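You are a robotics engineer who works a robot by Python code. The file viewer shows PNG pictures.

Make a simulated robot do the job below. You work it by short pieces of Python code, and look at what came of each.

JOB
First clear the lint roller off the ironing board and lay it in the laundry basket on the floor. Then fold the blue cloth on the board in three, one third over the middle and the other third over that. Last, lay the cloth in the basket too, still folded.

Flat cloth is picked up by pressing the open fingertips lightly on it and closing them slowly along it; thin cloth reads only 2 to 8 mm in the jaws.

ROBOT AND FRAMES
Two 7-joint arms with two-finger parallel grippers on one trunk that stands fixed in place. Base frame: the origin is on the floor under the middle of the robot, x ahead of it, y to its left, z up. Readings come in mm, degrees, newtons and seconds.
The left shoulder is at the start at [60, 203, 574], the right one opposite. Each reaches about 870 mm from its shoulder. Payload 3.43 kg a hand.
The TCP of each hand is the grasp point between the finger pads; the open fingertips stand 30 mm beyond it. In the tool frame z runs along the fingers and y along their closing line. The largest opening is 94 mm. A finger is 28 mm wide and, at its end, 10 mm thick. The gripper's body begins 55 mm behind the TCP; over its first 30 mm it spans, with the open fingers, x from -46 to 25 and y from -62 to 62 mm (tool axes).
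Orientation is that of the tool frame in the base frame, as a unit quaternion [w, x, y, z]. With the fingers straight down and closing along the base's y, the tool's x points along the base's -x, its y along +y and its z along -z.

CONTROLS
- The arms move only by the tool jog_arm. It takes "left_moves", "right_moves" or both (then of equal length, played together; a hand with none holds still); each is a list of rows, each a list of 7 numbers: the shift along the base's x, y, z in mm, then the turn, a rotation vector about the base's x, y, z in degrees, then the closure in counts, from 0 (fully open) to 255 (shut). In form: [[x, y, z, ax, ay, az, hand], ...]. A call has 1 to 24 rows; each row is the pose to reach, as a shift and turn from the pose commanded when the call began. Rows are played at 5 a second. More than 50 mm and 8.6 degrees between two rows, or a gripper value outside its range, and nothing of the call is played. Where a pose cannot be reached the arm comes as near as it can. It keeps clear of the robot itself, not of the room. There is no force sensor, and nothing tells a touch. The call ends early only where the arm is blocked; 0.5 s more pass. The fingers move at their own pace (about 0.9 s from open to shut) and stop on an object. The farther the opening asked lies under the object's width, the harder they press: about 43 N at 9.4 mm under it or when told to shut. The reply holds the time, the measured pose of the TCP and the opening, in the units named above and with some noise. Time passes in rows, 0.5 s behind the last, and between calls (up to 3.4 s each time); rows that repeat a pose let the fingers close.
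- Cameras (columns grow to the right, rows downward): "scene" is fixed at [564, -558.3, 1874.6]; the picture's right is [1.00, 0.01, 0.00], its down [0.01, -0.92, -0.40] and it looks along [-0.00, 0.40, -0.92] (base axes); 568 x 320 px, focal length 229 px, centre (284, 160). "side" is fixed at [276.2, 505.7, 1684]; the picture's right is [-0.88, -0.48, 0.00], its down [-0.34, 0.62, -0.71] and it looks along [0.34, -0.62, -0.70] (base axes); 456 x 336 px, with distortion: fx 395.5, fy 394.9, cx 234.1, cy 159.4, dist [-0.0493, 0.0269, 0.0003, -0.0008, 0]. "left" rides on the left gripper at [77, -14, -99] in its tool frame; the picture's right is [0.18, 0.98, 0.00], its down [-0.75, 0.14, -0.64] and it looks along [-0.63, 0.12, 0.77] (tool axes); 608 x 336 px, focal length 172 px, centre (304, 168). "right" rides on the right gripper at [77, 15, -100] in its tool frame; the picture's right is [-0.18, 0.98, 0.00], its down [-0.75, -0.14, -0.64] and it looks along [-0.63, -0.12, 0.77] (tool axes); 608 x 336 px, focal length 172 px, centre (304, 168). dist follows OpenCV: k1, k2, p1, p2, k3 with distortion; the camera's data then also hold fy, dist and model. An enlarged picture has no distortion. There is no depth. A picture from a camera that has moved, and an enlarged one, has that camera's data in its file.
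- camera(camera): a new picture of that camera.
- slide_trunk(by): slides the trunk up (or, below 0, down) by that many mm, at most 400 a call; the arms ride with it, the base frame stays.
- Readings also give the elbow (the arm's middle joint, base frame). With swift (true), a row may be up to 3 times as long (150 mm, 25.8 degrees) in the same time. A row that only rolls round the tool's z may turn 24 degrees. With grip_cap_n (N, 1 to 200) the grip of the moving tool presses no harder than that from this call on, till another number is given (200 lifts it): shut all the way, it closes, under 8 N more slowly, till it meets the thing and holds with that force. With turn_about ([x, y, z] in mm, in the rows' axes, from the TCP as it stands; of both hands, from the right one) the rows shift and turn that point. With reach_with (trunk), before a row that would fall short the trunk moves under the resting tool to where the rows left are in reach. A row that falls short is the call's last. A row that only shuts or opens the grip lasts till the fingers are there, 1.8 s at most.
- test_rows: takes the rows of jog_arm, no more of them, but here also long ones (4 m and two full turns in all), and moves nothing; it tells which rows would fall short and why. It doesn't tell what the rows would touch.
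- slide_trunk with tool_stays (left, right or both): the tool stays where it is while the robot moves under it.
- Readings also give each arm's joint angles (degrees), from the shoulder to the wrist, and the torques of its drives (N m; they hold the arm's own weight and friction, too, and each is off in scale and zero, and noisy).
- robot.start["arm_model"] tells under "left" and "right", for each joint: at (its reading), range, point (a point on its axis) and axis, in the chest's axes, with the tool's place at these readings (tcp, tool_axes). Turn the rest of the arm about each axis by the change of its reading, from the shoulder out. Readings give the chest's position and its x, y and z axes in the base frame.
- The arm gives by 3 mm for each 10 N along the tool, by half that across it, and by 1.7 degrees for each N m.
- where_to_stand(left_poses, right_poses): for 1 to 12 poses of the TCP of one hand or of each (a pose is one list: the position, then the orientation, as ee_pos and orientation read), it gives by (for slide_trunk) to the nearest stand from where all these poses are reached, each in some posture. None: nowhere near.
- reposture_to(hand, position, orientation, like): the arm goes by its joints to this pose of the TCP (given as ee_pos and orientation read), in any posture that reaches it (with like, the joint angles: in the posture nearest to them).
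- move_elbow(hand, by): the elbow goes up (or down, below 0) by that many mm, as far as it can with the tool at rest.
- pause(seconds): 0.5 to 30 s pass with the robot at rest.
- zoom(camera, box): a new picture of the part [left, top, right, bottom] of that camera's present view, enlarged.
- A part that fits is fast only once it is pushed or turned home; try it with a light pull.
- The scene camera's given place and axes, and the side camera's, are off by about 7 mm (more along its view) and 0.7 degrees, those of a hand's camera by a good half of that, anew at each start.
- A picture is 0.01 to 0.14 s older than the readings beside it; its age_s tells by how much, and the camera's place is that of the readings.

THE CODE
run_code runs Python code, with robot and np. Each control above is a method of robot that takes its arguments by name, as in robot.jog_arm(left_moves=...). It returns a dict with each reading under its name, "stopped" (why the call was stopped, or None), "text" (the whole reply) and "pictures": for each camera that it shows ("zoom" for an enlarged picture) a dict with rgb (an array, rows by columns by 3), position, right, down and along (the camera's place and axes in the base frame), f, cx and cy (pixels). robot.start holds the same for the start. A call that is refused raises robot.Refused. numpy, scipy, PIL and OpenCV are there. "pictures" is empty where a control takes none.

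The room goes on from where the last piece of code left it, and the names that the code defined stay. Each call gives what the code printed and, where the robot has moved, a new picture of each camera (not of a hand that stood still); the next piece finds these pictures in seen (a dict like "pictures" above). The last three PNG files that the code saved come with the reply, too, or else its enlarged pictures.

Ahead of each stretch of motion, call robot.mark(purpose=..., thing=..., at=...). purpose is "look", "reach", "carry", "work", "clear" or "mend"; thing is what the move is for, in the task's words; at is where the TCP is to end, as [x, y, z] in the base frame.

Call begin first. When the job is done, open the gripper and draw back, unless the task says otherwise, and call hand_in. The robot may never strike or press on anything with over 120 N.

Request:
begin()

```text
The code runs in /workdir/runs/start0.
time: 0.0
left_ee_pos: [321.4, 203.3, 861.8]
left_orientation: [-0.001, -0.001, 1.0, 0.0]
left_grip_width: 93.9
left_joint angles: [-0.8, -4.2, 29.3, 78.1, -16.8, 114.8, 24.0]
left_joint torques: [-2.96, -3.54, 2.43, -5.75, 0.1, 0.15, 0.07]
left_elbow: [66.0, 302.9, 902.7]
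right_ee_pos: [320.0, -202.9, 856.4]
right_orientation: [0.0, 0.0, 1.0, 0.0]
right_grip_width: 94.0
right_joint angles: [69.1, -28.1, 62.1, 79.7, 5.2, 110.7, -7.3]
right_joint torques: [-2.37, -0.73, -1.08, -4.64, -0.06, 0.0, -0.06]
right_elbow: [39.8, -170.9, 918.3]
trunk travel left (down, up): [-129.0, 121.0]
chest position: [0.9, 0.2, 572.6]
chest axes: [[1.0, 0.0, -0.0012], [0.0, 1.0, -0.0003], [0.0012, 0.0003, 1.0]]
at 0 s; pictures: scene, right, left, side
```

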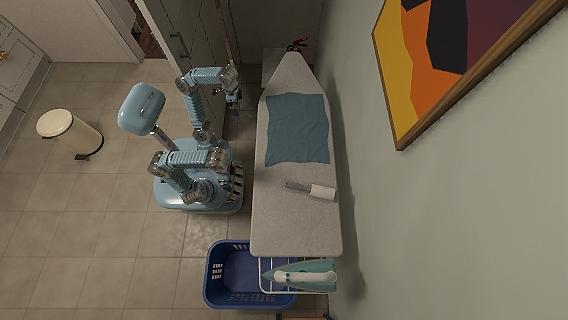

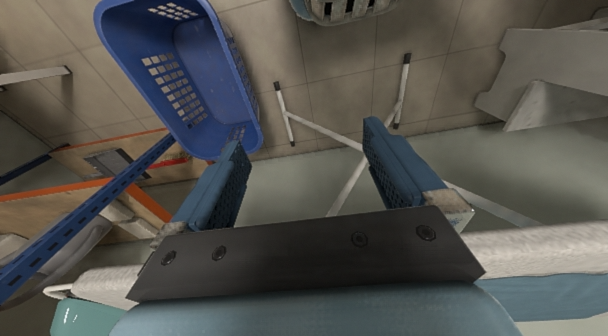

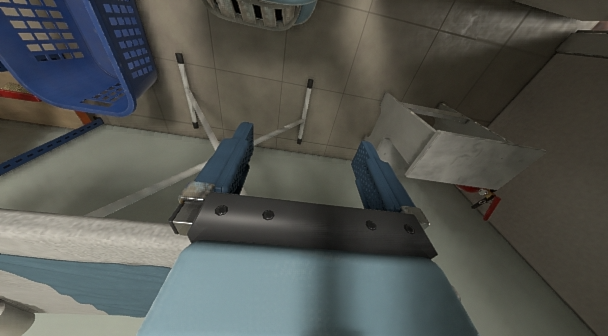

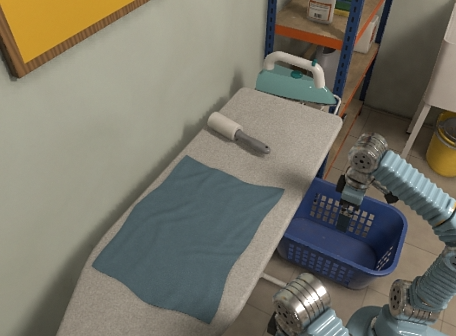

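```python
import numpy as np, json
from PIL import Image
print(robot.start.keys())
for k,v in robot.start['pictures'].items():
    print(k,{a:b for a,b in v.items() if a!='rgb'})
print(robot.start['arm_model'])
print(robot.start['text'])
z1=robot.zoom(camera='scene',box=[224,60,384,220])
z2=robot.zoom(camera='scene',box=[190,200,350,320])
z3=robot.zoom(camera='side',box=[70,90,350,336])
for z in (z1,z2,z3):
    p=z['pictures']['zoom']; print(p['rgb'].shape,{a:b for a,b in p.items() if a!='rgb'})
```

```text
dict_keys(['stopped', 'text', 'time', 'left_ee_pos', 'left_orientation', 'left_grip_width', 'left_joint angles', 'left_joint torques', 'left_elbow', 'right_ee_pos', 'right_orientation', 'right_grip_width', 'right_joint angles', 'right_joint torques', 'right_elbow', 'trunk travel left (down, up)', 'chest position', 'chest axes', 'pictures', 'arm_model'])
scene {'position': array([ 564. , -558.3, 1874.6]), 'right': array([1.    , 0.0089, 0.    ]), 'down': array([ 0.0081, -0.9164, -0.4001]), 'along': array([-0.0036,  0.4001, -0.9165]), 'f': 229.2, 'cx': 284.0, 'cy': 160.0, 'age_s': 0.024}
right {'position': array([ 242.7, -187.3,  957.1]), 'right': array([ 1.849e-01,  9.827e-01, -6.000e-04]), 'down': array([ 0.7537, -0.1414,  0.6418]), 'along': array([ 0.6306, -0.1191, -0.7668]), 'f': 172.1, 'cx': 304.0, 'cy': 168.0, 'age_s': 0.046}
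left {'position': array([244.3, 188.6, 962.2]), 'right': array([-0.1833,  0.983 , -0.0011]), 'down': array([0.7547, 0.1415, 0.6406]), 'along': array([ 0.6299,  0.1166, -0.7679]), 'f': 172.1, 'cx': 304.0, 'cy': 168.0, 'age_s': 0.03}
side {'position': array([ 276.2,  505.7, 1684. ]), 'right': array([-0.8789, -0.4769,  0.    ]), 'down': array([-0.3362,  0.6196, -0.7093]), 'along': array([ 0.3383, -0.6234, -0.7049]), 'f': 395.5, 'cx': 234.1, 'cy': 159.4, 'fy': 394.9, 'dist': array([-0.0493,  0.0269,  0.0003, -0.0008,  0.    ]), 'model': 'radial', 'age_s': 0.052}
{'left': {'at': [-0.77, -4.21, 29.34, 78.1, -16.83, 114.85, 23.99], 'range': [[-129.0, 129.0], [-84.0, 118.0], [-147.0, 147.0], [2.0, 147.0], [-164.0, 164.0], [-115.0, 115.0], [-172.0, 172.0]], 'point': [[59.5, 147.2, -150.9], [59.3, 202.6, 1.2], [51.6, 237.9, 97.6], [65.2, 303.8, 331.1], [140.0, 282.0, 405.5], [318.5, 202.5, 496.3], [318.6, 202.5, 426.3]], 'axis': [[-0.0011, 0.3426, 0.9395], [0.0139, 0.9394, -0.3425], [0.0746, -0.3426, -0.9365], [0.5007, 0.8251, -0.2619], [-0.8285, 0.369, -0.4212], [0.4066, 0.9136, 0.0006], [-0.0012, -0.0002, 1.0]], 'slides': [False, False, False, False, False, False, False], 'tcp': [318.8, 202.5, 291.3], 'tool_axes': [[-1.0, 0.0, -0.0012], [0.0, 1.0, 0.0002], [0.0012, 0.0002, -1.0]]}, 'right': {'at': [69.14, -28.1, 62.12, 79.72, 5.17, 110.74, -7.34], 'range': [[-129.0, 129.0], [-84.0, 118.0], [-147.0, 147.0], [2.0, 147.0], [-164.0, 164.0], [-115.0, 115.0], [-172.0, 172.0]], 'point': [[59.5, -147.4, -151.0], [59.3, -203.0, 1.1], [41.9, -191.6, 101.9], [36.9, -170.2, 343.9], [118.4, -177.5, 413.9], [318.1, -203.3, 490.6], [318.2, -203.3, 420.6]], 'axis': [[0.0011, 0.3432, -0.9393], [0.9343, 0.3344, 0.1233], [-0.1689, 0.1107, 0.9794], [0.1594, 0.9837, -0.0837], [0.9269, -0.12, 0.3556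], [0.1282, 0.9918, 0.0006], [0.0016, 0.0004, -1.0]], 'slides': [False, False, False, False, False, False, False], 'tcp': [318.4, -203.2, 285.6], 'tool_axes': [[-1.0, 0.0005, -0.0016], [0.0005, 1.0, 0.0004], [0.0016, 0.0004, -1.0]]}}
time: 0.0
left_ee_pos: [321.4, 203.3, 861.8]
left_orientation: [-0.001, -0.001, 1.0, 0.0]
left_grip_width: 93.9
left_joint angles: [-0.8, -4.2, 29.3, 78.1, -16.8, 114.8, 24.0]
left_joint torques: [-2.96, -3.54, 2.43, -5.75, 0.1, 0.15, 0.07]
left_elbow: [66.0, 302.9, 902.7]
right_ee_pos: [320.0, -202.9, 856.4]
right_orientation: [0.0, 0.0, 1.0, 0.0]
right_grip_width: 94.0
right_joint angles: [69.1, -28.1, 62.1, 79.7, 5.2, 110.7, -7.3]
right_joint torques: [-2.37, -0.73, -1.08, -4.64, -0.06, 0.0, -0.06]
right_elbow: [39.8, -170.9, 918.3]
trunk travel left (down, up): [-129.0, 121.0]
chest position: [0.9, 0.2, 572.6]
chest axes: [[1.0, 0.0, -0.0012], [0.0, 1.0, -0.0003], [0.0012, 0.0003, 1.0]]
(320, 568, 3) {'position': array([ 564. , -558.3, 1874.6]), 'right': array([1.    , 0.0089, 0.    ]), 'down': array([ 0.0081, -0.9164, -0.4001]), 'along': array([-0.0036,  0.4001, -0.9165]), 'f': 458.5, 'cx': 244.0, 'cy': 200.0, 'age_s': 0.024}
(320, 568, 3) {'position': array([ 564. , -558.3, 1874.6]), 'right': array([1.    , 0.0089, 0.    ]), 'down': array([ 0.0081, -0.9164, -0.4001]), 'along': array([-0.0036,  0.4001, -0.9165]), 'f': 611.3, 'cx': 321.3, 'cy': -106.7, 'age_s': 0.024}
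(334, 456, 3) {'position': array([ 276.2,  505.7, 1684. ]), 'right': array([-0.8789, -0.4769,  0.    ]), 'down': array([-0.3362,  0.6196, -0.7093]), 'along': array([ 0.3383, -0.6234, -0.7049]), 'f': 529.6, 'cx': 260.6, 'cy': 93.8, 'age_s': 0.052}
at 0 s; pictures: 002_zoom.png, 003_zoom.png, 004_zoom.png
```

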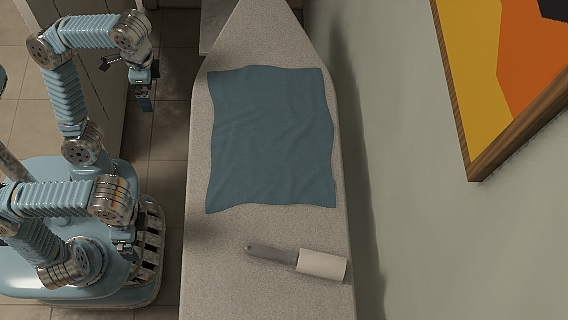

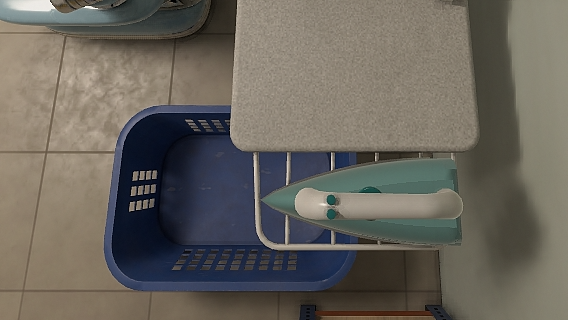

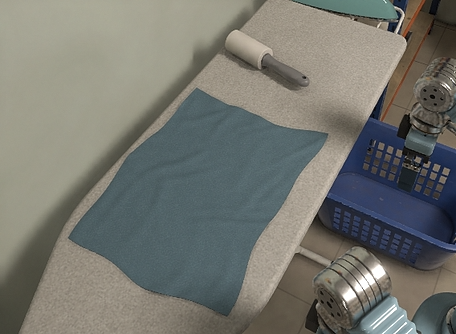

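```python
import cv2
from scipy.spatial.transform import Rotation as Rot
def ray(p,u,v):
    if 'dist' in p and p.get('dist') is not None:
        K=np.array([[p['f'],0,p['cx']],[0,p.get('fy',p['f']),p['cy']],[0,0,1.]])
        x,y=cv2.undistortPoints(np.array([[[u,v]]],float),K,np.array(p['dist'],float))[0,0]
    else:
        x=(u-p['cx'])/p['f']; y=(v-p['cy'])/p['f']
    d=np.array(p['along'])+x*np.array(p['right'])+y*np.array(p['down'])
    return np.array(p['position'],float),d/np.linalg.norm(d)
def onz(p,u,v,z):
    o,d=ray(p,u,v); return o+d*(z-o[2])/d[2]
def tri(*obs):
    A=np.zeros((3,3));b=np.zeros(3);R=[]
    for p,u,v in obs:
        o,d=ray(p,u,v);M=np.eye(3)-np.outer(d,d);A+=M;b+=M@o;R.append((M,o))
    X=np.linalg.solve(A,b)
    return X.round(1),[round(float(np.linalg.norm(M@(X-o))),1) for M,o in R]
def proj(p,X):
    X=np.array(X,float)-p['position']
    x=X@p['right']/(X@p['along']);y=X@p['down']/(X@p['along'])
    if 'dist' in p:
        k1,k2,p1,p2,k3=p['dist'];r2=x*x+y*y;s=1+k1*r2+k2*r2*r2+k3*r2**3
        x,y=x*s+2*p1*x*y+p2*(r2+2*x*x),y*s+p1*(r2+2*y*y)+2*p2*x*y
    return np.array([p['cx']+p['f']*x,p['cy']+p.get('fy',p['f'])*y])
def zoom(cam,box):
    return robot.zoom(camera=cam,box=list(box))['pictures']['zoom']
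def save(p,name,s=2,grid=50):
    im=cv2.resize(p['rgb'],None,fx=s,fy=s,interpolation=cv2.INTER_CUBIC)
    if grid:
        h,w=p['rgb'].shape[:2]
        for x in range(0,w,grid):
            cv2.line(im,(int(x*s),0),(int(x*s),6),(255,255,0),1);cv2.putText(im,str(x),(int(x*s)+2,16),0,0.35,(255,255,0),1)
        for y in range(0,h,grid):
            cv2.line(im,(0,int(y*s)),(6,int(y*s)),(255,255,0),1);cv2.putText(im,str(y),(8,int(y*s)+4),0,0.35,(255,255,0),1)
    Image.fromarray(im).save(name)
A=zoom('scene',[222,86,382,176]); B=zoom('side',[75,145,305,336]); C=zoom('scene',[264,160,358,214])
for p,n in((A,'A'),(B,'B'),(C,'C')):
    save(p,n+'.png'); print(p['rgb'].shape,p['f'],p['cx'],p['cy'])
```

```text
(320, 568, 3) 813.8 220.1 262.9
(334, 456, 3) 681.4 305.1 24.9
(320, 568, 3) 1358.5 124.0 -0.0
at 0 s; pictures: A.png, B.png, C.png
```

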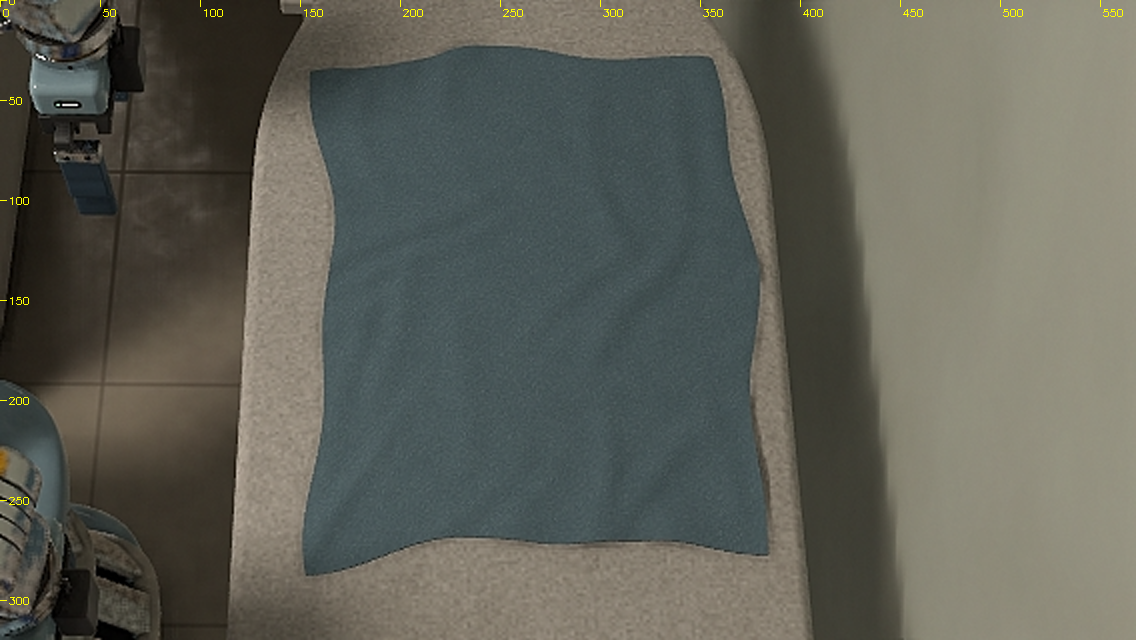

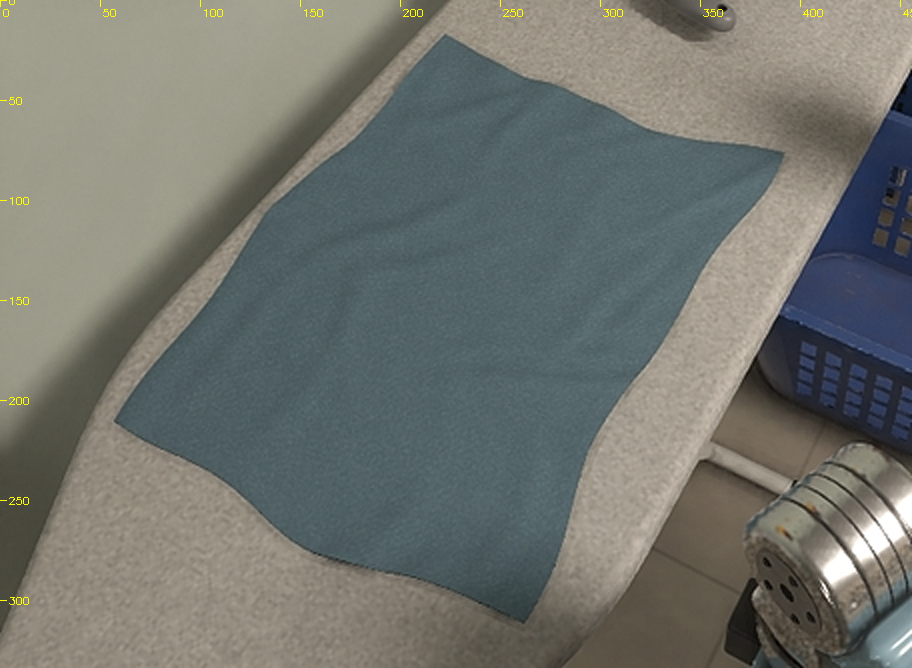

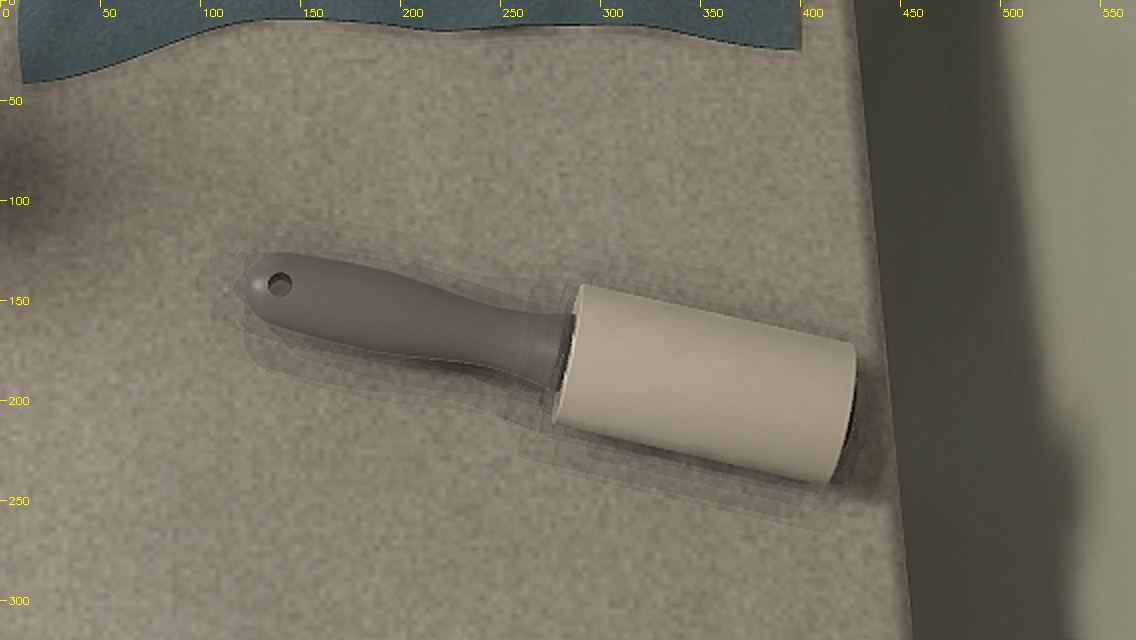

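```python
cs={'nearL':((310,71),(526,622)),'farL':((712,57),(114,422)),'farR':((769,554),(445,35)),'nearR':((306,575),(784,152))}
for k,(a,b) in cs.items():
    print(k,tri((A,a[0]/2,a[1]/2),(B,b[0]/2,b[1]/2)))
D=zoom('side',[195,95,290,165]); E=zoom('side',[265,160,425,300]); F=zoom('scene',[196,230,346,316])
for p,n in((D,'D'),(E,'E'),(F,'F')):
    save(p,n+'.png'); print(p['rgb'].shape,p['f'],p['cx'],p['cy'])
```

```text
nearL (array([466.5, 241.6, 896.2]), [7.4, 7.4])
farL (array([766.3, 258.6, 896. ]), [6.0, 6.0])
farR (array([ 780.3, -145.1,  891.5]), [5.1, 5.1])
nearR (array([ 479.7, -162.8,  891.4]), [6.9, 6.9])
(334, 456, 3) 1879.7 187.8 307.4
(334, 456, 3) 927.8 -35.8 -1.5
(320, 568, 3) 853.0 332.4 -260.5
at 0 s; pictures: D.png, E.png, F.png
```

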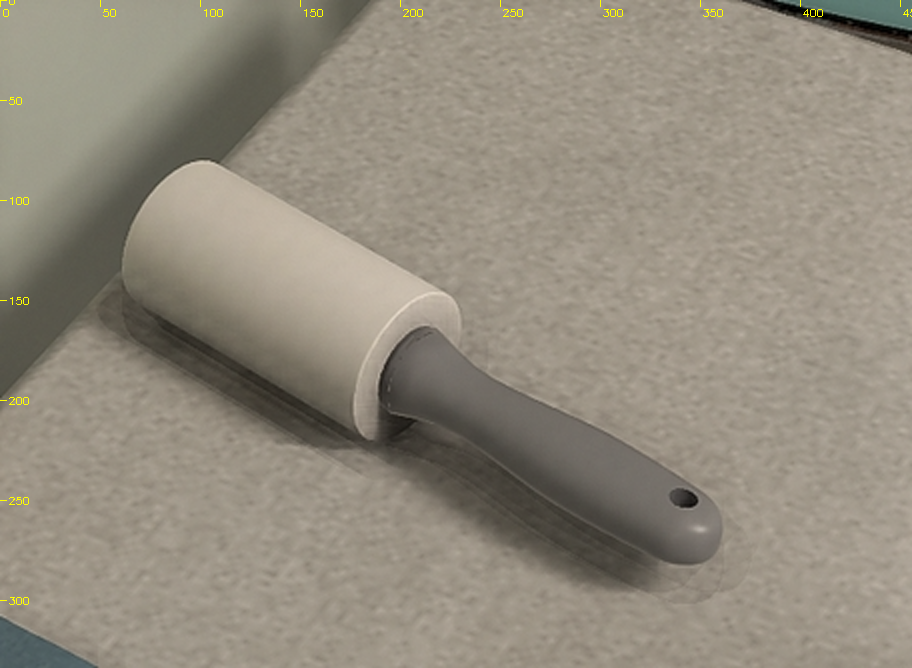

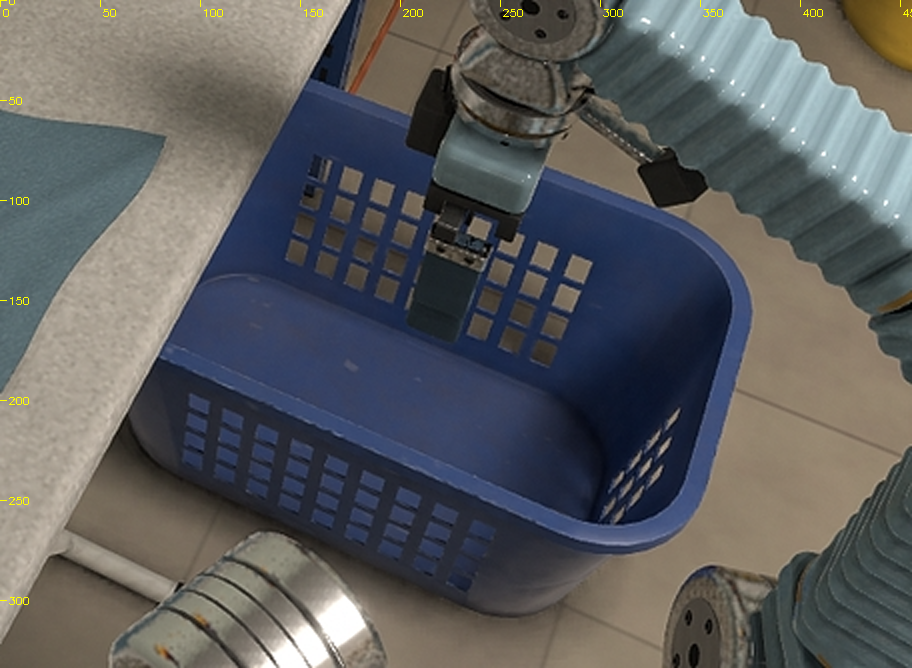

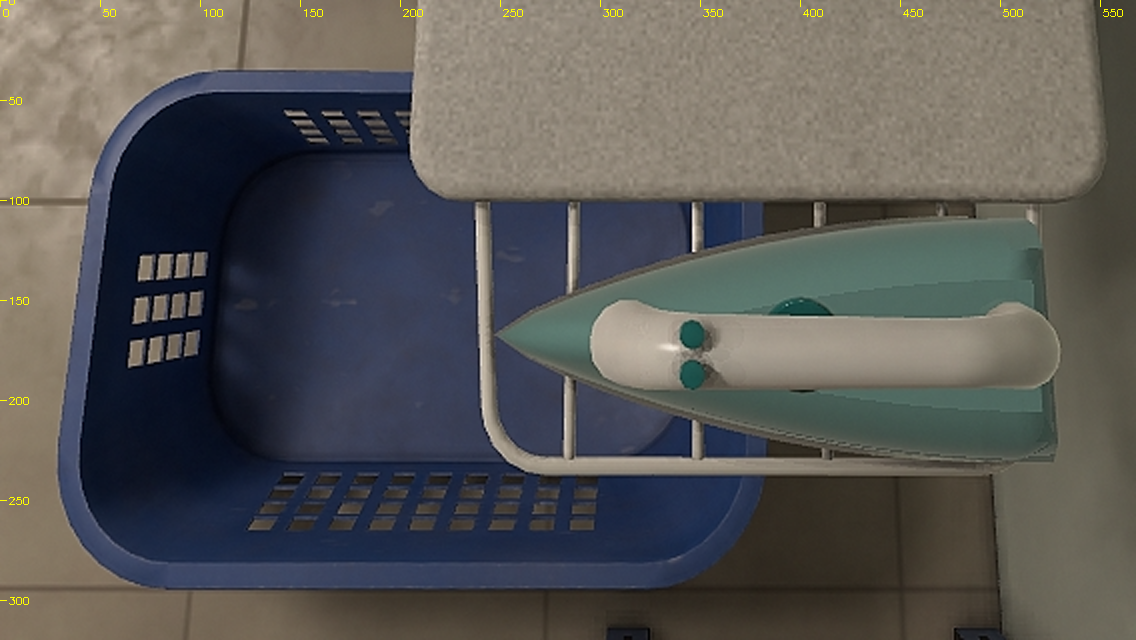

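```python
S=robot.start['pictures']
print('hole',tri((C,140,142),(D,342,249)))
print('roller near-end centre',tri((C,283,177),(D,204,183)))
print('roller far-end centre',tri((C,420,206),(D,89,116)))
print('basket hole top',tri((F,263/2,524/2),(E,578/2,268/2)))
print('basket hole side',tri((F,136/2,353/2),(E,674/2,418/2)))
for nm,(u,v) in {'rimN':(300,71),'rimN_in':(300,92),'rimS':(400,588),'rimS_in':(400,562),'rimW':(76,330),'rimW_in':(95,330),'rimE':(765,330),'rimE_in':(742,330)}.items():
    print(nm,onz(F,u/2,v/2,250).round(),onz(F,u/2,v/2,280).round())
for nm,(u,v) in {'flN':(350,152),'flS':(350,462),'flW':(214,320),'flE':(690,240)}.items():
    print(nm,onz(F,u/2,v/2,8).round())
for nm,(u,v) in {'E rim N':(400,462),'E rimW':(730,420),'E rim S':(600,187)}.items():
    print(nm,[onz(E,u/2,v/2,z).round() for z in(220,250,280)])
print('board',[onz(A,u/2,v/2,885).round() for u,v in((228,630),(252,170),(812,630),(770,170))])
print('board end',[onz(F,u/2,v/2,885).round() for u,v in((411,140),(480,200),(1105,150),(476,350),(600,475))])
print('wall',onz(F,995/2,520/2,0).round())
print('shelf',onz(F,608/2,630/2,0).round())
R1=zoom('right',[80,0,280,170]); save(R1,'R1.png')
L1=zoom('left',[0,190,230,336]); save(L1,'L1.png')
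G=zoom('scene',[130,50,290,230]); save(G,'G.png')
```

```text
hole (array([ 578.5, -254.4,  923.7]), [5.8, 5.8])
roller near-end centre (array([ 683.1, -276.9,  914.3]), [5.8, 5.8])
roller far-end centre (array([ 780.1, -298.2,  915.1]), [4.6, 4.6])
basket hole top (array([ 233.2, -793. ,  188.3]), [9.2, 9.2])
basket hole side (array([ 108.9, -664.4,  187.6]), [10.2, 10.2])
rimN [ 234. -435.  250.] [ 240. -437.  280.]
rimN_in [ 235. -453.  250.] [ 241. -455.  280.]
rimS [ 352. -830.  250.] [ 356. -825.  280.]
rimS_in [ 351. -812.  250.] [ 355. -808.  280.]
rimW [  62. -646.  250.] [  72. -644.  280.]
rimW_in [  78. -646.  250.] [  87. -644.  280.]
rimE [ 650. -641.  250.] [ 649. -639.  280.]
rimE_in [ 631. -641.  250.] [ 629. -639.  280.]
flN [ 243. -494.    8.]
flS [ 265. -769.    8.]
flW [ 122. -649.    8.]
flE [ 589. -573.    8.]
E rim N [array([ 327., -472.,  220.]), array([ 326., -452.,  250.]), array([ 325., -432.,  280.])]
E rimW [array([  77., -657.,  220.]), array([  81., -633.,  250.]), array([  85., -609.,  280.])]
E rim S [array([ 249., -874.,  220.]), array([ 250., -845.,  250.]), array([ 251., -817.,  280.])]
board [array([ 424., -201.,  885.]), array([420., 157., 885.]), array([ 801., -198.,  885.]), array([799., 161., 885.])]
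board end [array([ 426., -518.,  885.]), array([ 465., -548.,  885.]), array([ 801., -520.,  885.]), array([ 467., -619.,  885.]), array([ 532., -675.,  885.])]
wall [ 879. -812.    0.]
shelf [ 514. -903.    0.]
at 0 s; pictures: R1.png, L1.png, G.png
```

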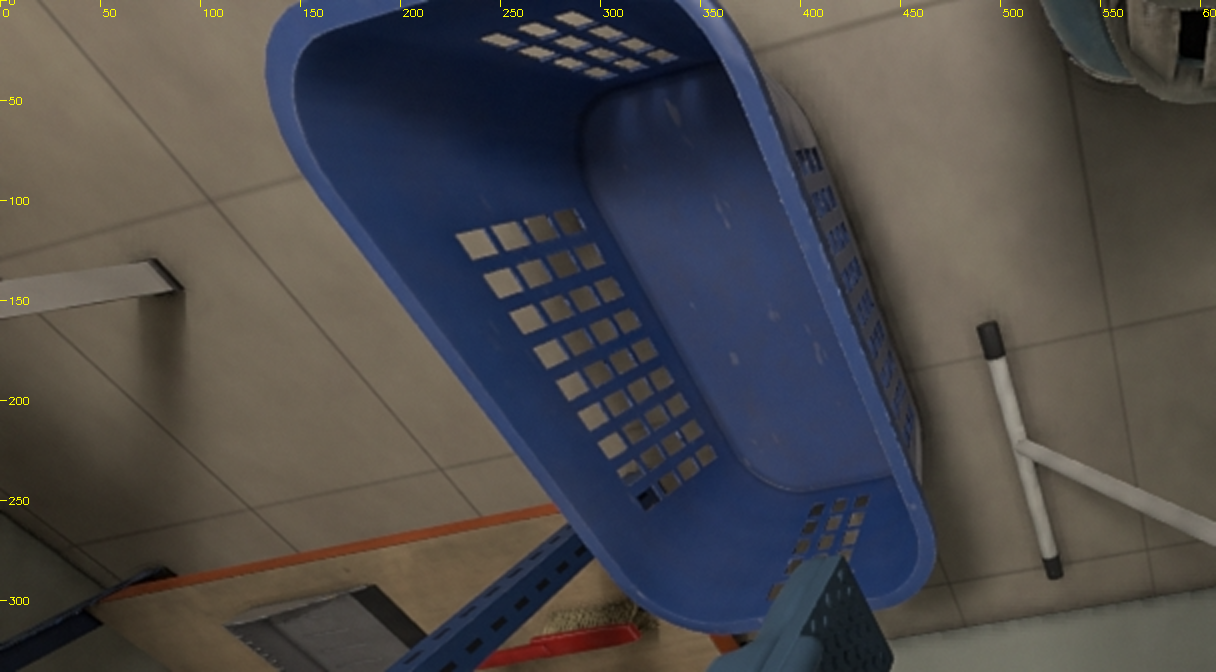

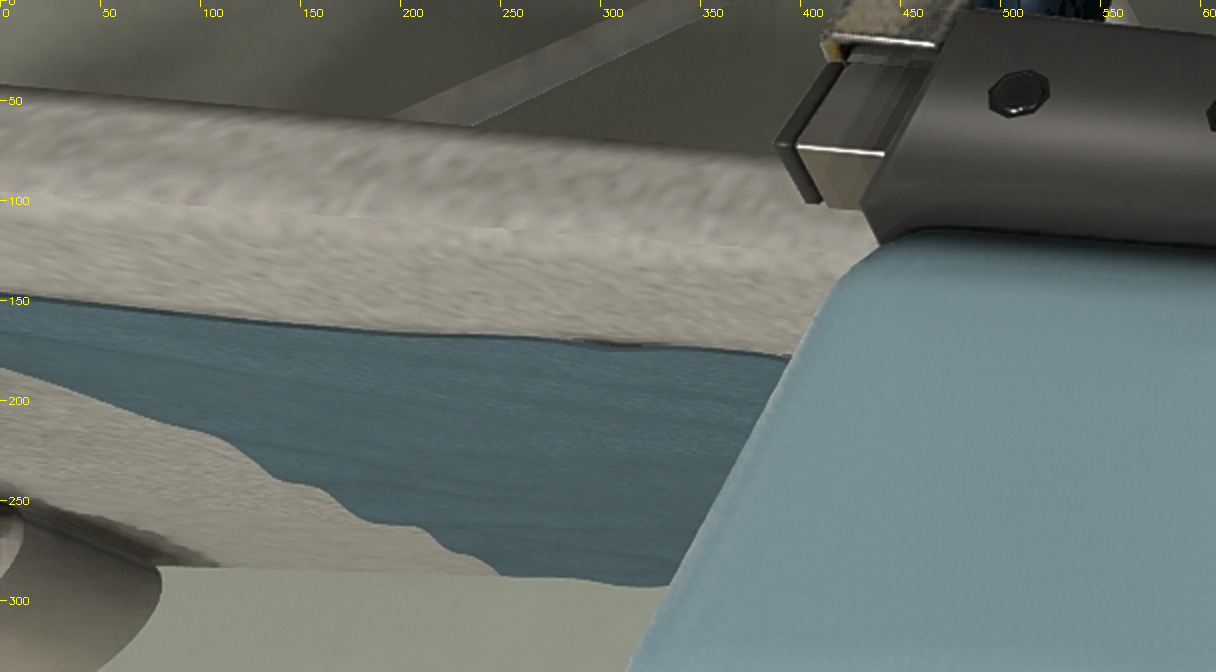

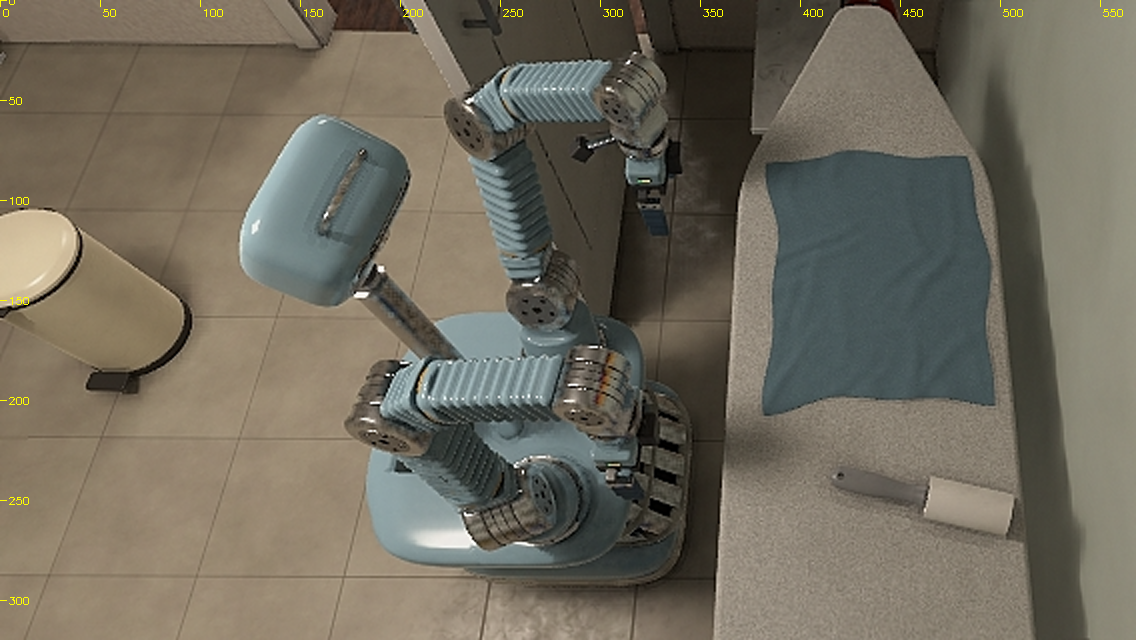

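```python
from scipy.optimize import least_squares
AM=robot.start['arm_model']
def fk(side,q,chest=(0.9,0.2,572.6),full=False):
    m=AM[side];R=np.eye(3);t=np.zeros(3);pts=[]
    for i in range(7):
        p=np.array(m['point'][i]);a=np.array(m['axis'][i]);a=a/np.linalg.norm(a)
        pts.append(R@p+t+chest)
        Ri=Rot.from_rotvec(a*np.radians(q[i]-m['at'][i])).as_matrix()
        t=t+R@(p-Ri@p);R=R@Ri
    P=R@np.array(m['tcp'])+t+np.array(chest)+np.array([1.2,0.4,-2])
    T=R@np.array(m['tool_axes']).T
    return (P,T,np.array(pts)) if full else (P,T)
R0=np.diag([-1.,1,-1])
def ori(tilt=0,yaw=0,roll=0,side=0):
    # tilt: fingers swing toward +x ; side: fingers swing toward +y ; yaw about base z ; roll about tool z
    return Rot.from_euler('z',yaw,degrees=True).as_matrix()@Rot.from_euler('x',side,degrees=True).as_matrix()@Rot.from_euler('y',-tilt,degrees=True).as_matrix()@R0@Rot.from_euler('z',roll,degrees=True).as_matrix()
def quat(R):
    x,y,z,w=Rot.from_matrix(R).as_quat();return [float(w),float(x),float(y),float(z)]
def q2R(q): return Rot.from_quat([q[1],q[2],q[3],q[0]]).as_matrix()
def ik(side,P,R,q0,cz=572.6,w=0.02,margin=2):
    rg=np.array(AM[side]['range']);lo=rg[:,0]+margin;hi=rg[:,1]-margin
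    q0=np.clip(q0,lo+1e-3,hi-1e-3)
    def f(q):
        p,T=fk(side,q,(0.9,0.2,cz))
        return np.r_[p-P,5*np.degrees(Rot.from_matrix(T@R.T).as_rotvec()),w*(q-q0)]
    s=least_squares(f,q0,bounds=(lo,hi),max_nfev=60)
    return s.x,np.linalg.norm(s.fun[:3]),np.linalg.norm(s.fun[3:6])/5
np.set_printoptions(suppress=True,precision=1,linewidth=160)
qL=np.array(robot.start['left_joint angles']);qR=np.array(robot.start['right_joint angles'])
print(fk('left',qL),fk('right',qR)); print(ori(45)[:,2])
def pose(P,R): return [float(a) for a in P]+quat(R)
for nm,P,R in [('roller25',(650,-270,915),ori(25,-12)),('roller35',(650,-270,915),ori(35,-12)),('far45',(745,-120,920),ori(45)),('far40',(745,-120,920),ori(40)),('near0',(490,-140,923),ori(0)),('near0r',(490,-140,923),ori(0,90)),('b30',(350,-720,40),ori(30,0)),('b30b',(350,-720,40),ori(30,-30)),('b0',(200,-600,40),ori(0,0)),('b0',(500,-600,40),ori(0,0))]:
    r=robot.where_to_stand(right_poses=[pose(P,R)])
    print(nm,r['text'])
print(robot.test_rows(right_moves=[[0,0,150,0,0,0,0],[330,-70,60,0,-30,0,0]])['text'])
```

```text
(array([321.1, 203. , 861.8]), array([[-1., -0.,  0.],
       [-0.,  1., -0.],
       [-0., -0., -1.]])) (array([ 320.6, -202.4,  856.4]), array([[-1.,  0.,  0.],
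       [ 0.,  1.,  0.],
       [-0.,  0., -1.]]))
[ 0.7  0.  -0.7]
roller25 by: None
roller35 by: 100.0
far45 by: None
far40 by: None
near0 by: 100.0
near0r by: 100.0
b30 by: -100.0
b30b by: -100.0
b0 by: 0.0
b0 by: None
right hand would fall short: row 1, 2 (row 1: joint 6 at its end (1 is at the shoulder); short by 127.0 mm and 0.0 degrees; the last pose is in reach with the trunk moved by 100.0 mm; with reach_with the robot looks for a place from which the rows are in reach)
at 0 s; pictures: scene, side
```

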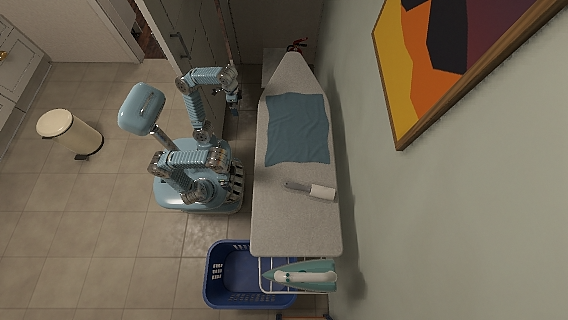

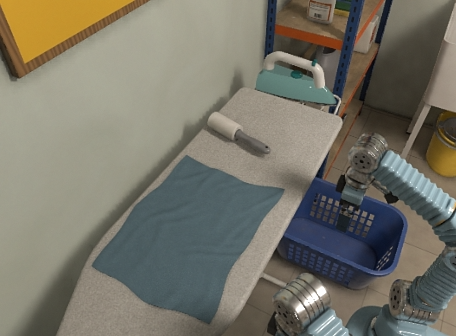

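```python
CZ=572.6+120
def chk(side,P,R,q0,cz=CZ):
    q,e,a=ik(side,np.array(P,float),R,q0,cz)
    p,T,pts=fk(side,q,(0.9,0.2,cz),True)
    return q,round(e,1),round(a,1),pts[3].round(),pts[5].round(),round(np.linalg.norm(pts[5]-pts[1]))
for x in (480,520,570,620,670,720,745,765):
    for tilt in (0,10,20,30,40,45,50):
        R=ori(tilt); tip=np.array([x,-135,893.])
        # lower corner of the fingertip on the board
        P=tip-30*R[:,2]-14*R[:,0]*(tilt>0)
        o=chk('right',P,R,qR)
        if o[1]<0.5:
            print(x,tilt,P.round(),*o);break
for q4 in (2,10,20,30):
    q=qR.copy();q[3]=q4;p,T,pts=fk('right',q,full=True);print(q4,np.linalg.norm(pts[5]-pts[1]))
H=zoom('side',[320,130,410,240]); save(H,'H.png')
I=zoom('scene',[190,55,260,115]); save(I,'I.png')
```

```text
480 0 [ 480. -135.  923.] [114.6 -43.8  89.6  59.9  26.8 109.1 -10.5] 0.0 0.0 [192. -99. 995.] [ 479. -135. 1130.] 608
520 10 [ 529. -135.  925.] [118.3 -45.1  90.9  56.3  30.4 100.5  -9.9] 0.0 0.0 [ 207. -101.  989.] [ 492. -135. 1129.] 617
570 20 [ 573. -135.  926.] [120.  -46.   91.8  55.7  33.   89.9  -9.9] 0.0 0.0 [ 215. -100.  984.] [ 502. -135. 1121.] 618
620 30 [ 617. -135.  926.] [121.5 -47.1  92.9  56.5  35.7  78.1 -10.6] 0.0 0.0 [223. -98. 980.] [ 513. -135. 1106.] 616
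670 40 [ 661. -135.  925.] [123.2 -48.5  94.5  57.8  38.9  65.5 -12. ] 0.0 0.0 [232. -95. 973.] [ 528. -135. 1084.] 613
720 50 [ 706. -135.  923.] [125.9 -50.3  97.1  58.5  42.9  52.6 -14.3] 0.0 0.0 [246. -94. 963.] [ 548. -135. 1057.] 612
2 661.1119564710691
10 663.8024843807543
20 662.6249225767513
30 656.4123197054604
at 0 s; pictures: H.png, I.png
```

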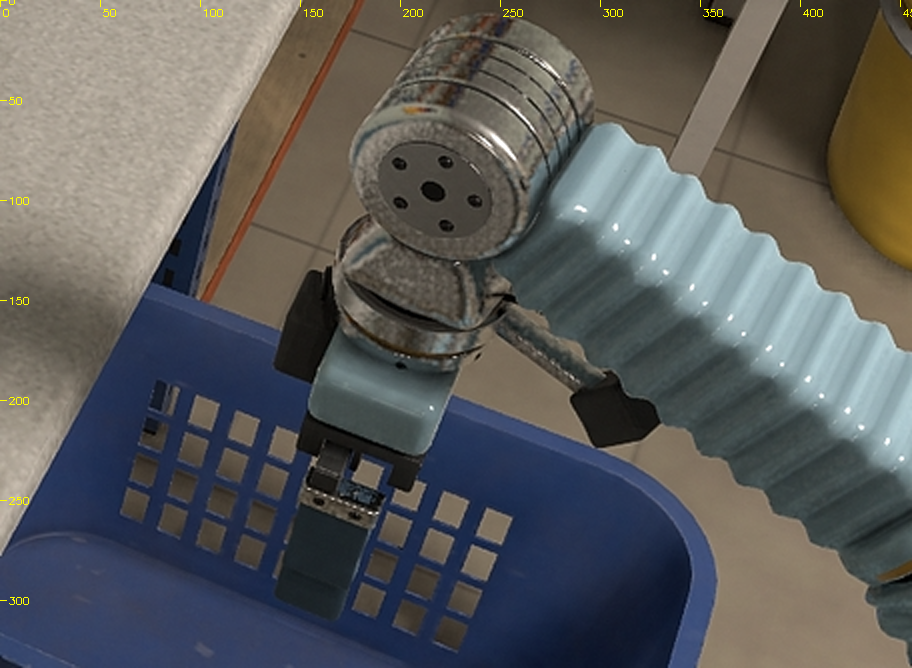

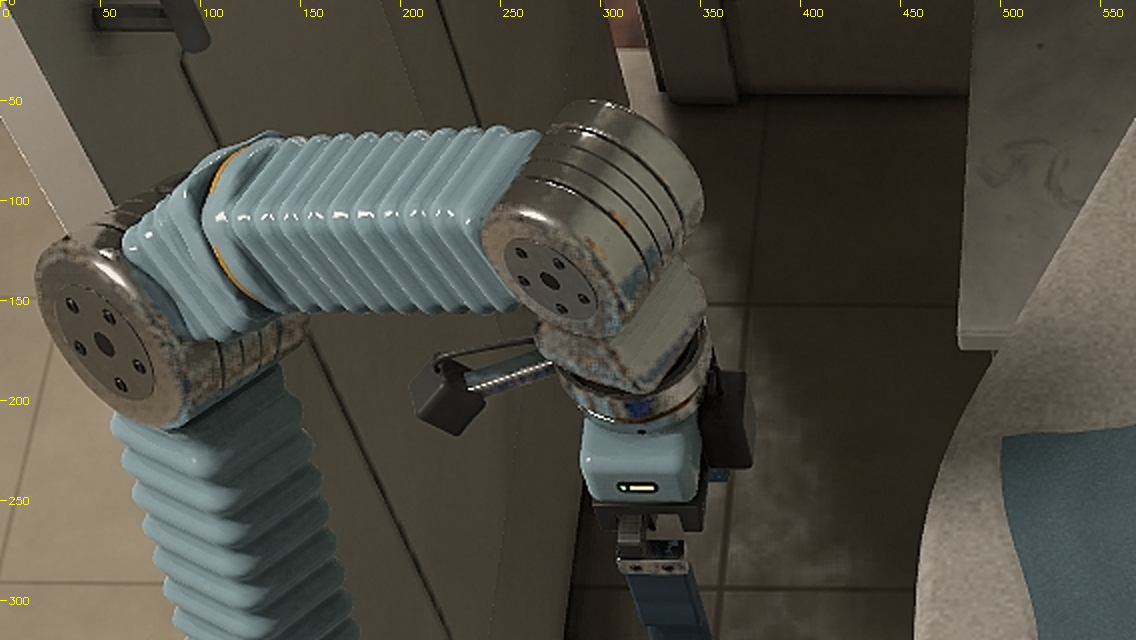

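```python
st=robot.start
def rows_for(side,way,grip=None,cur=None):
    # way: list of (P,R,g) absolute; returns rows relative to commanded pose
    P0,Rc=cur if cur is not None else CMD[side][:2]
    out=[]
    for P,R,g in way:
        rv=np.degrees(Rot.from_matrix(R@Rc.T).as_rotvec())
        out.append([float(a) for a in np.r_[np.array(P)-P0,rv]]+[float(g)])
    return out
CMD={s:[np.array(st[s+'_ee_pos']),q2R(st[s+'_orientation']),0] for s in('left','right')}
# keep start views
V0={}
V0['L_floor']=zoom('left',[140,0,400,160]);V0['R_floor']=zoom('right',[230,0,490,160]);V0['L_basket']=zoom('left',[0,0,200,130]);V0['R_basket']=R1;V0['L_board']=L1
V0['R_board']=zoom('right',[440,210,608,336]);V0['L_fing']=zoom('left',[190,110,430,240]);V0['R_fing']=zoom('right',[190,105,450,245])
dz=np.array([0,0,-120.])
for tilt in (30,35,40):
    way=[(np.array([480,-230,1000.])+dz,ori(20,-6),0),(np.array([610,-260,975.])+dz,ori(tilt,-12),0),(np.array([650,-270,918.])+dz,ori(tilt,-12),0)]
    print(tilt,robot.test_rows(right_moves=rows_for('right',way))['text'])
for tilt in (45,48,50):
    R=ori(tilt);P=np.array([755,-115,893.])-30*R[:,2]-14*R[:,0]
    way=[(np.array([480,-180,1000.])+dz,ori(25),0),(P+dz+[-30,0,30],R,0),(P+dz,R,0)]
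    PL=np.array([745,230,893.])-30*R[:,2]-14*R[:,0]
    wl=[(np.array([480,210,1000.])+dz,ori(25),0),(PL+dz+[-30,0,30],R,0),(PL+dz,R,0)]
    print(tilt,robot.test_rows(right_moves=rows_for('right',way),left_moves=rows_for('left',wl))['text'])
save(V0['L_fing'],'a.png');save(V0['R_fing'],'b.png');save(V0['R_board'],'c.png')
```

```text
30 every row is in reach
35 every row is in reach
40 every row is in reach
45 every row is in reach
48 every row is in reach
50 every row is in reach
at 0 s; pictures: scene, side, a.png, b.png, c.png
```

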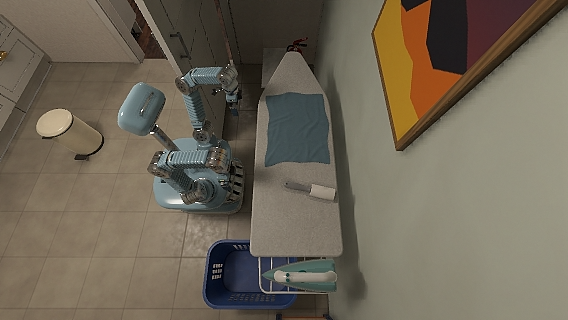

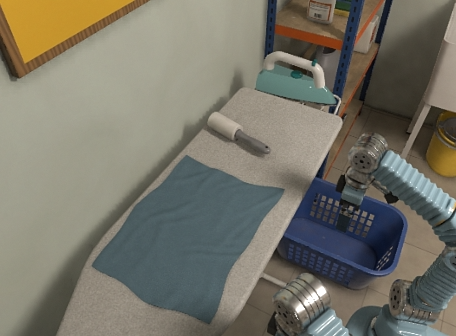

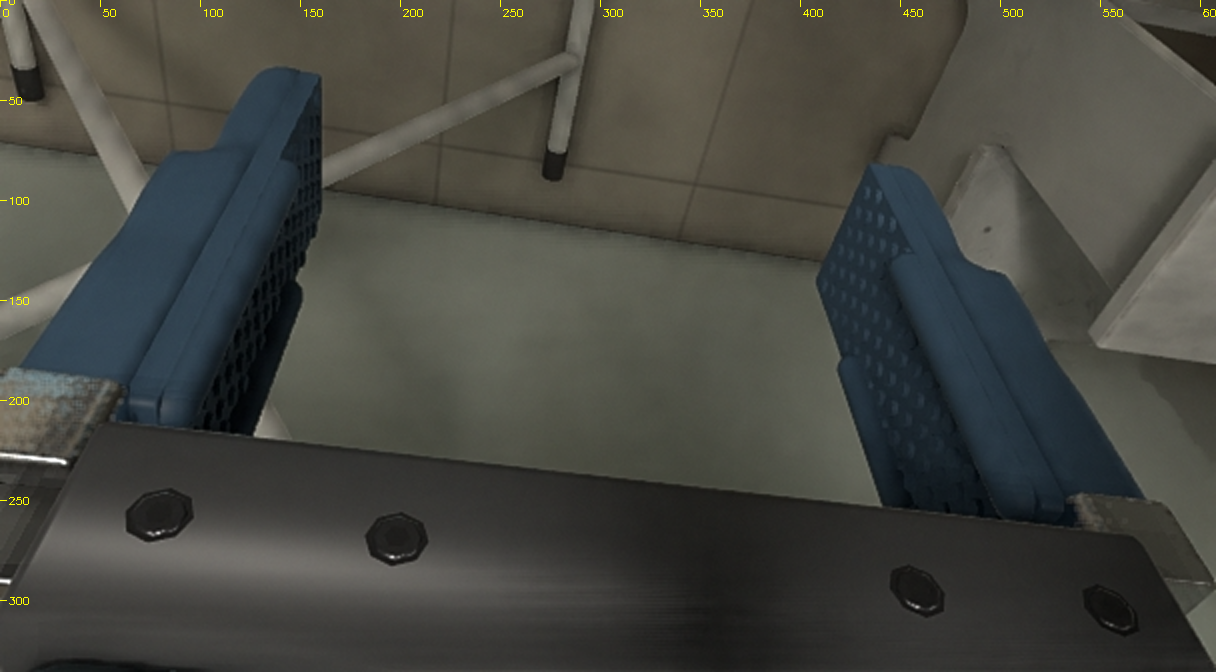

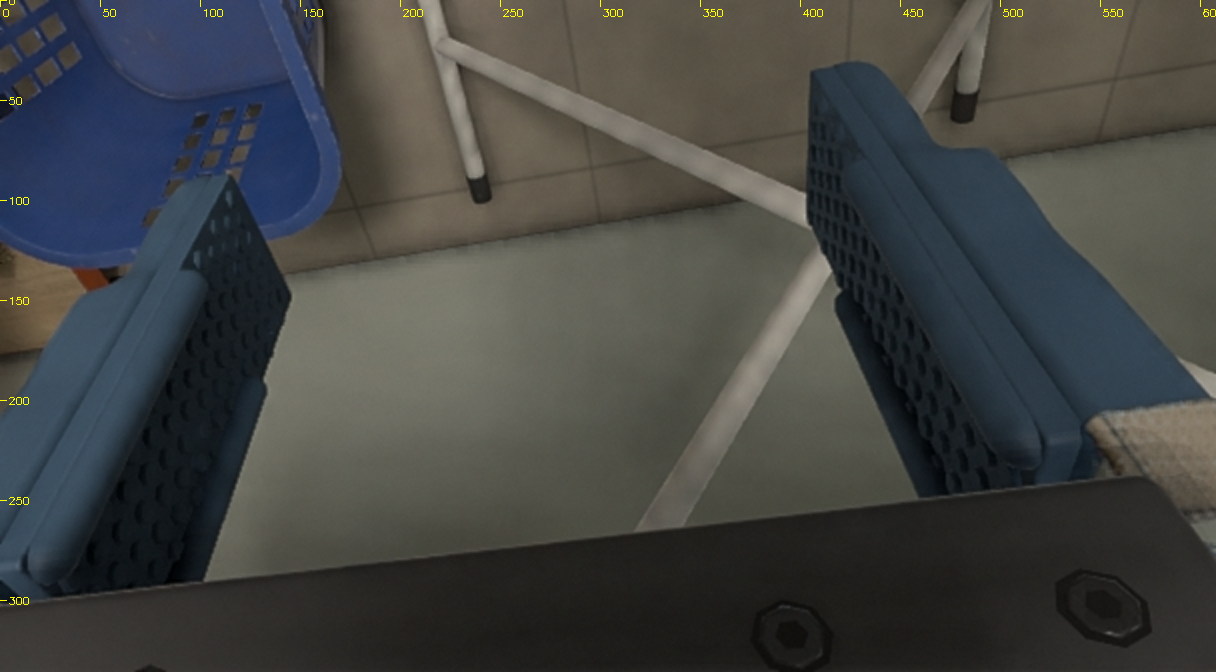

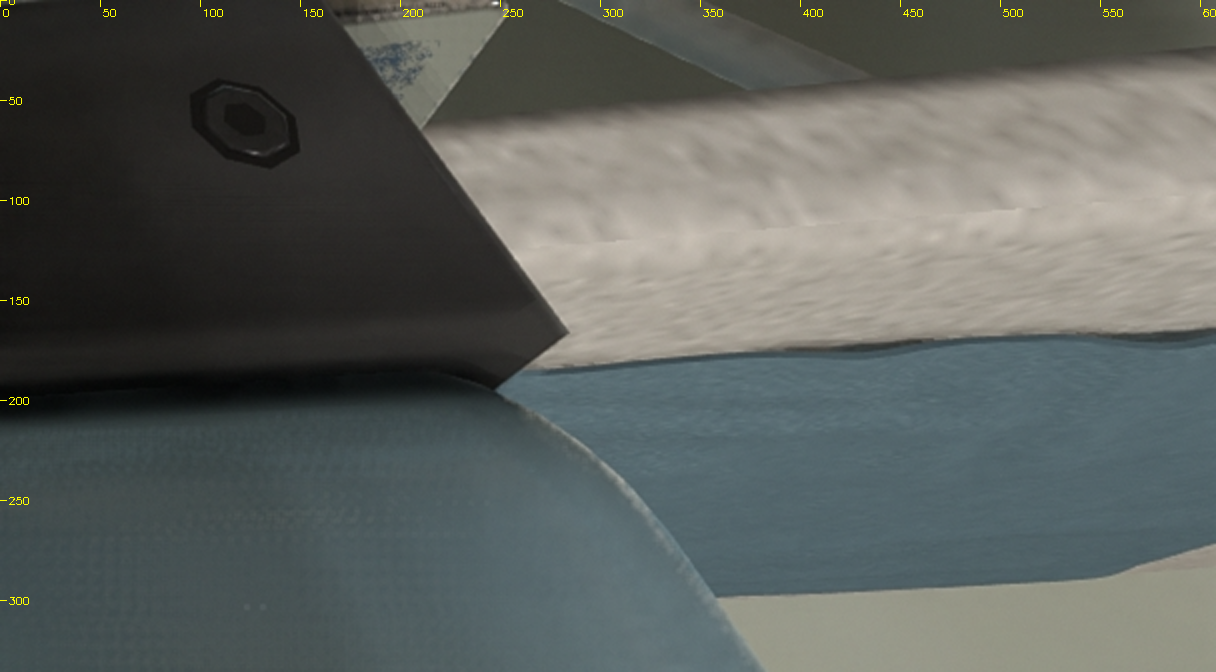

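```python
robot.mark(purpose='reach',thing='lint roller',at=[650,-270,918])
r=robot.slide_trunk(by=120)
print(r['text'])
def sync(r,sides=('left','right')):
    for s in sides:
        CMD[s][0]=np.array(r[s+'_ee_pos']);CMD[s][1]=q2R(r[s+'_orientation'])
sync(r); r1=r
```

```text
time: 2.1
left_ee_pos: [320.3, 202.8, 981.7]
left_orientation: [-0.001, -0.001, 1.0, 0.0]
left_grip_width: 93.9
left_joint angles: [0.1, -4.2, 30.1, 78.1, -16.7, 114.8, 24.0]
left_joint torques: [-3.39, -3.2, 2.61, -6.01, 0.08, 0.27, 0.09]
left_elbow: [65.6, 304.4, 1025.7]
right_ee_pos: [319.6, -202.4, 977.2]
right_orientation: [-0.001, 0.0, 1.0, -0.001]
right_grip_width: 94.0
right_joint angles: [69.2, -28.1, 62.3, 79.6, 5.1, 110.8, -7.2]
right_joint torques: [-1.82, -0.23, -0.82, -4.99, -0.07, 0.1, -0.03]
right_elbow: [33.9, -168.0, 1033.9]
trunk travel left (down, up): [-249.0, 1.0]
chest position: [1.6, 0.4, 692.5]
chest axes: [[1.0, 0.0, -0.0012], [0.0, 1.0, -0.0003], [0.0012, 0.0003, 1.0]]
at 2 s; pictures: scene, right, left, side
```

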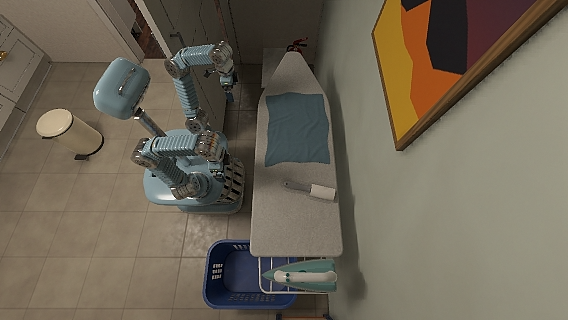

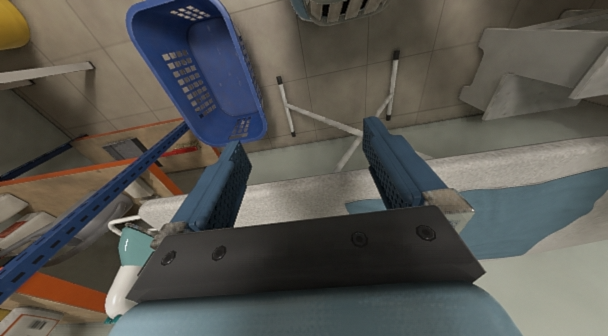

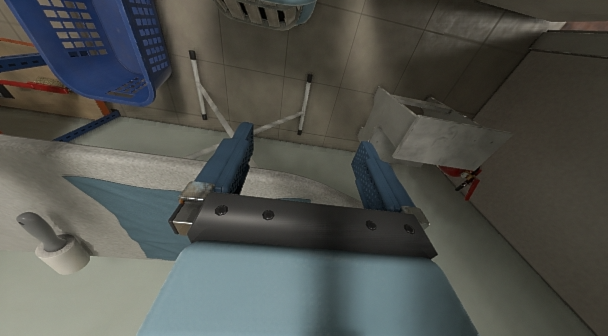

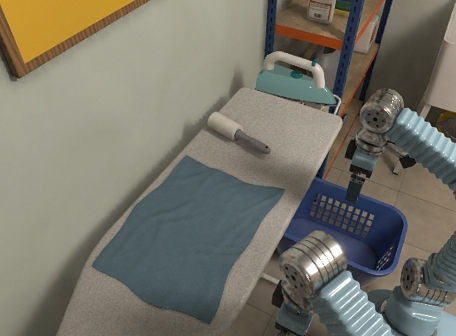

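```python
V1={}
V1['L']=zoom('left',[0,160,220,285]);V1['R']=zoom('right',[330,150,608,290]);V1['Lf']=zoom('left',[90,0,400,170])
save(V1['L'],'a.png');save(V1['R'],'b.png');save(V1['Lf'],'c.png')
```

```text
at 2 s; pictures: a.png, b.png, c.png
```

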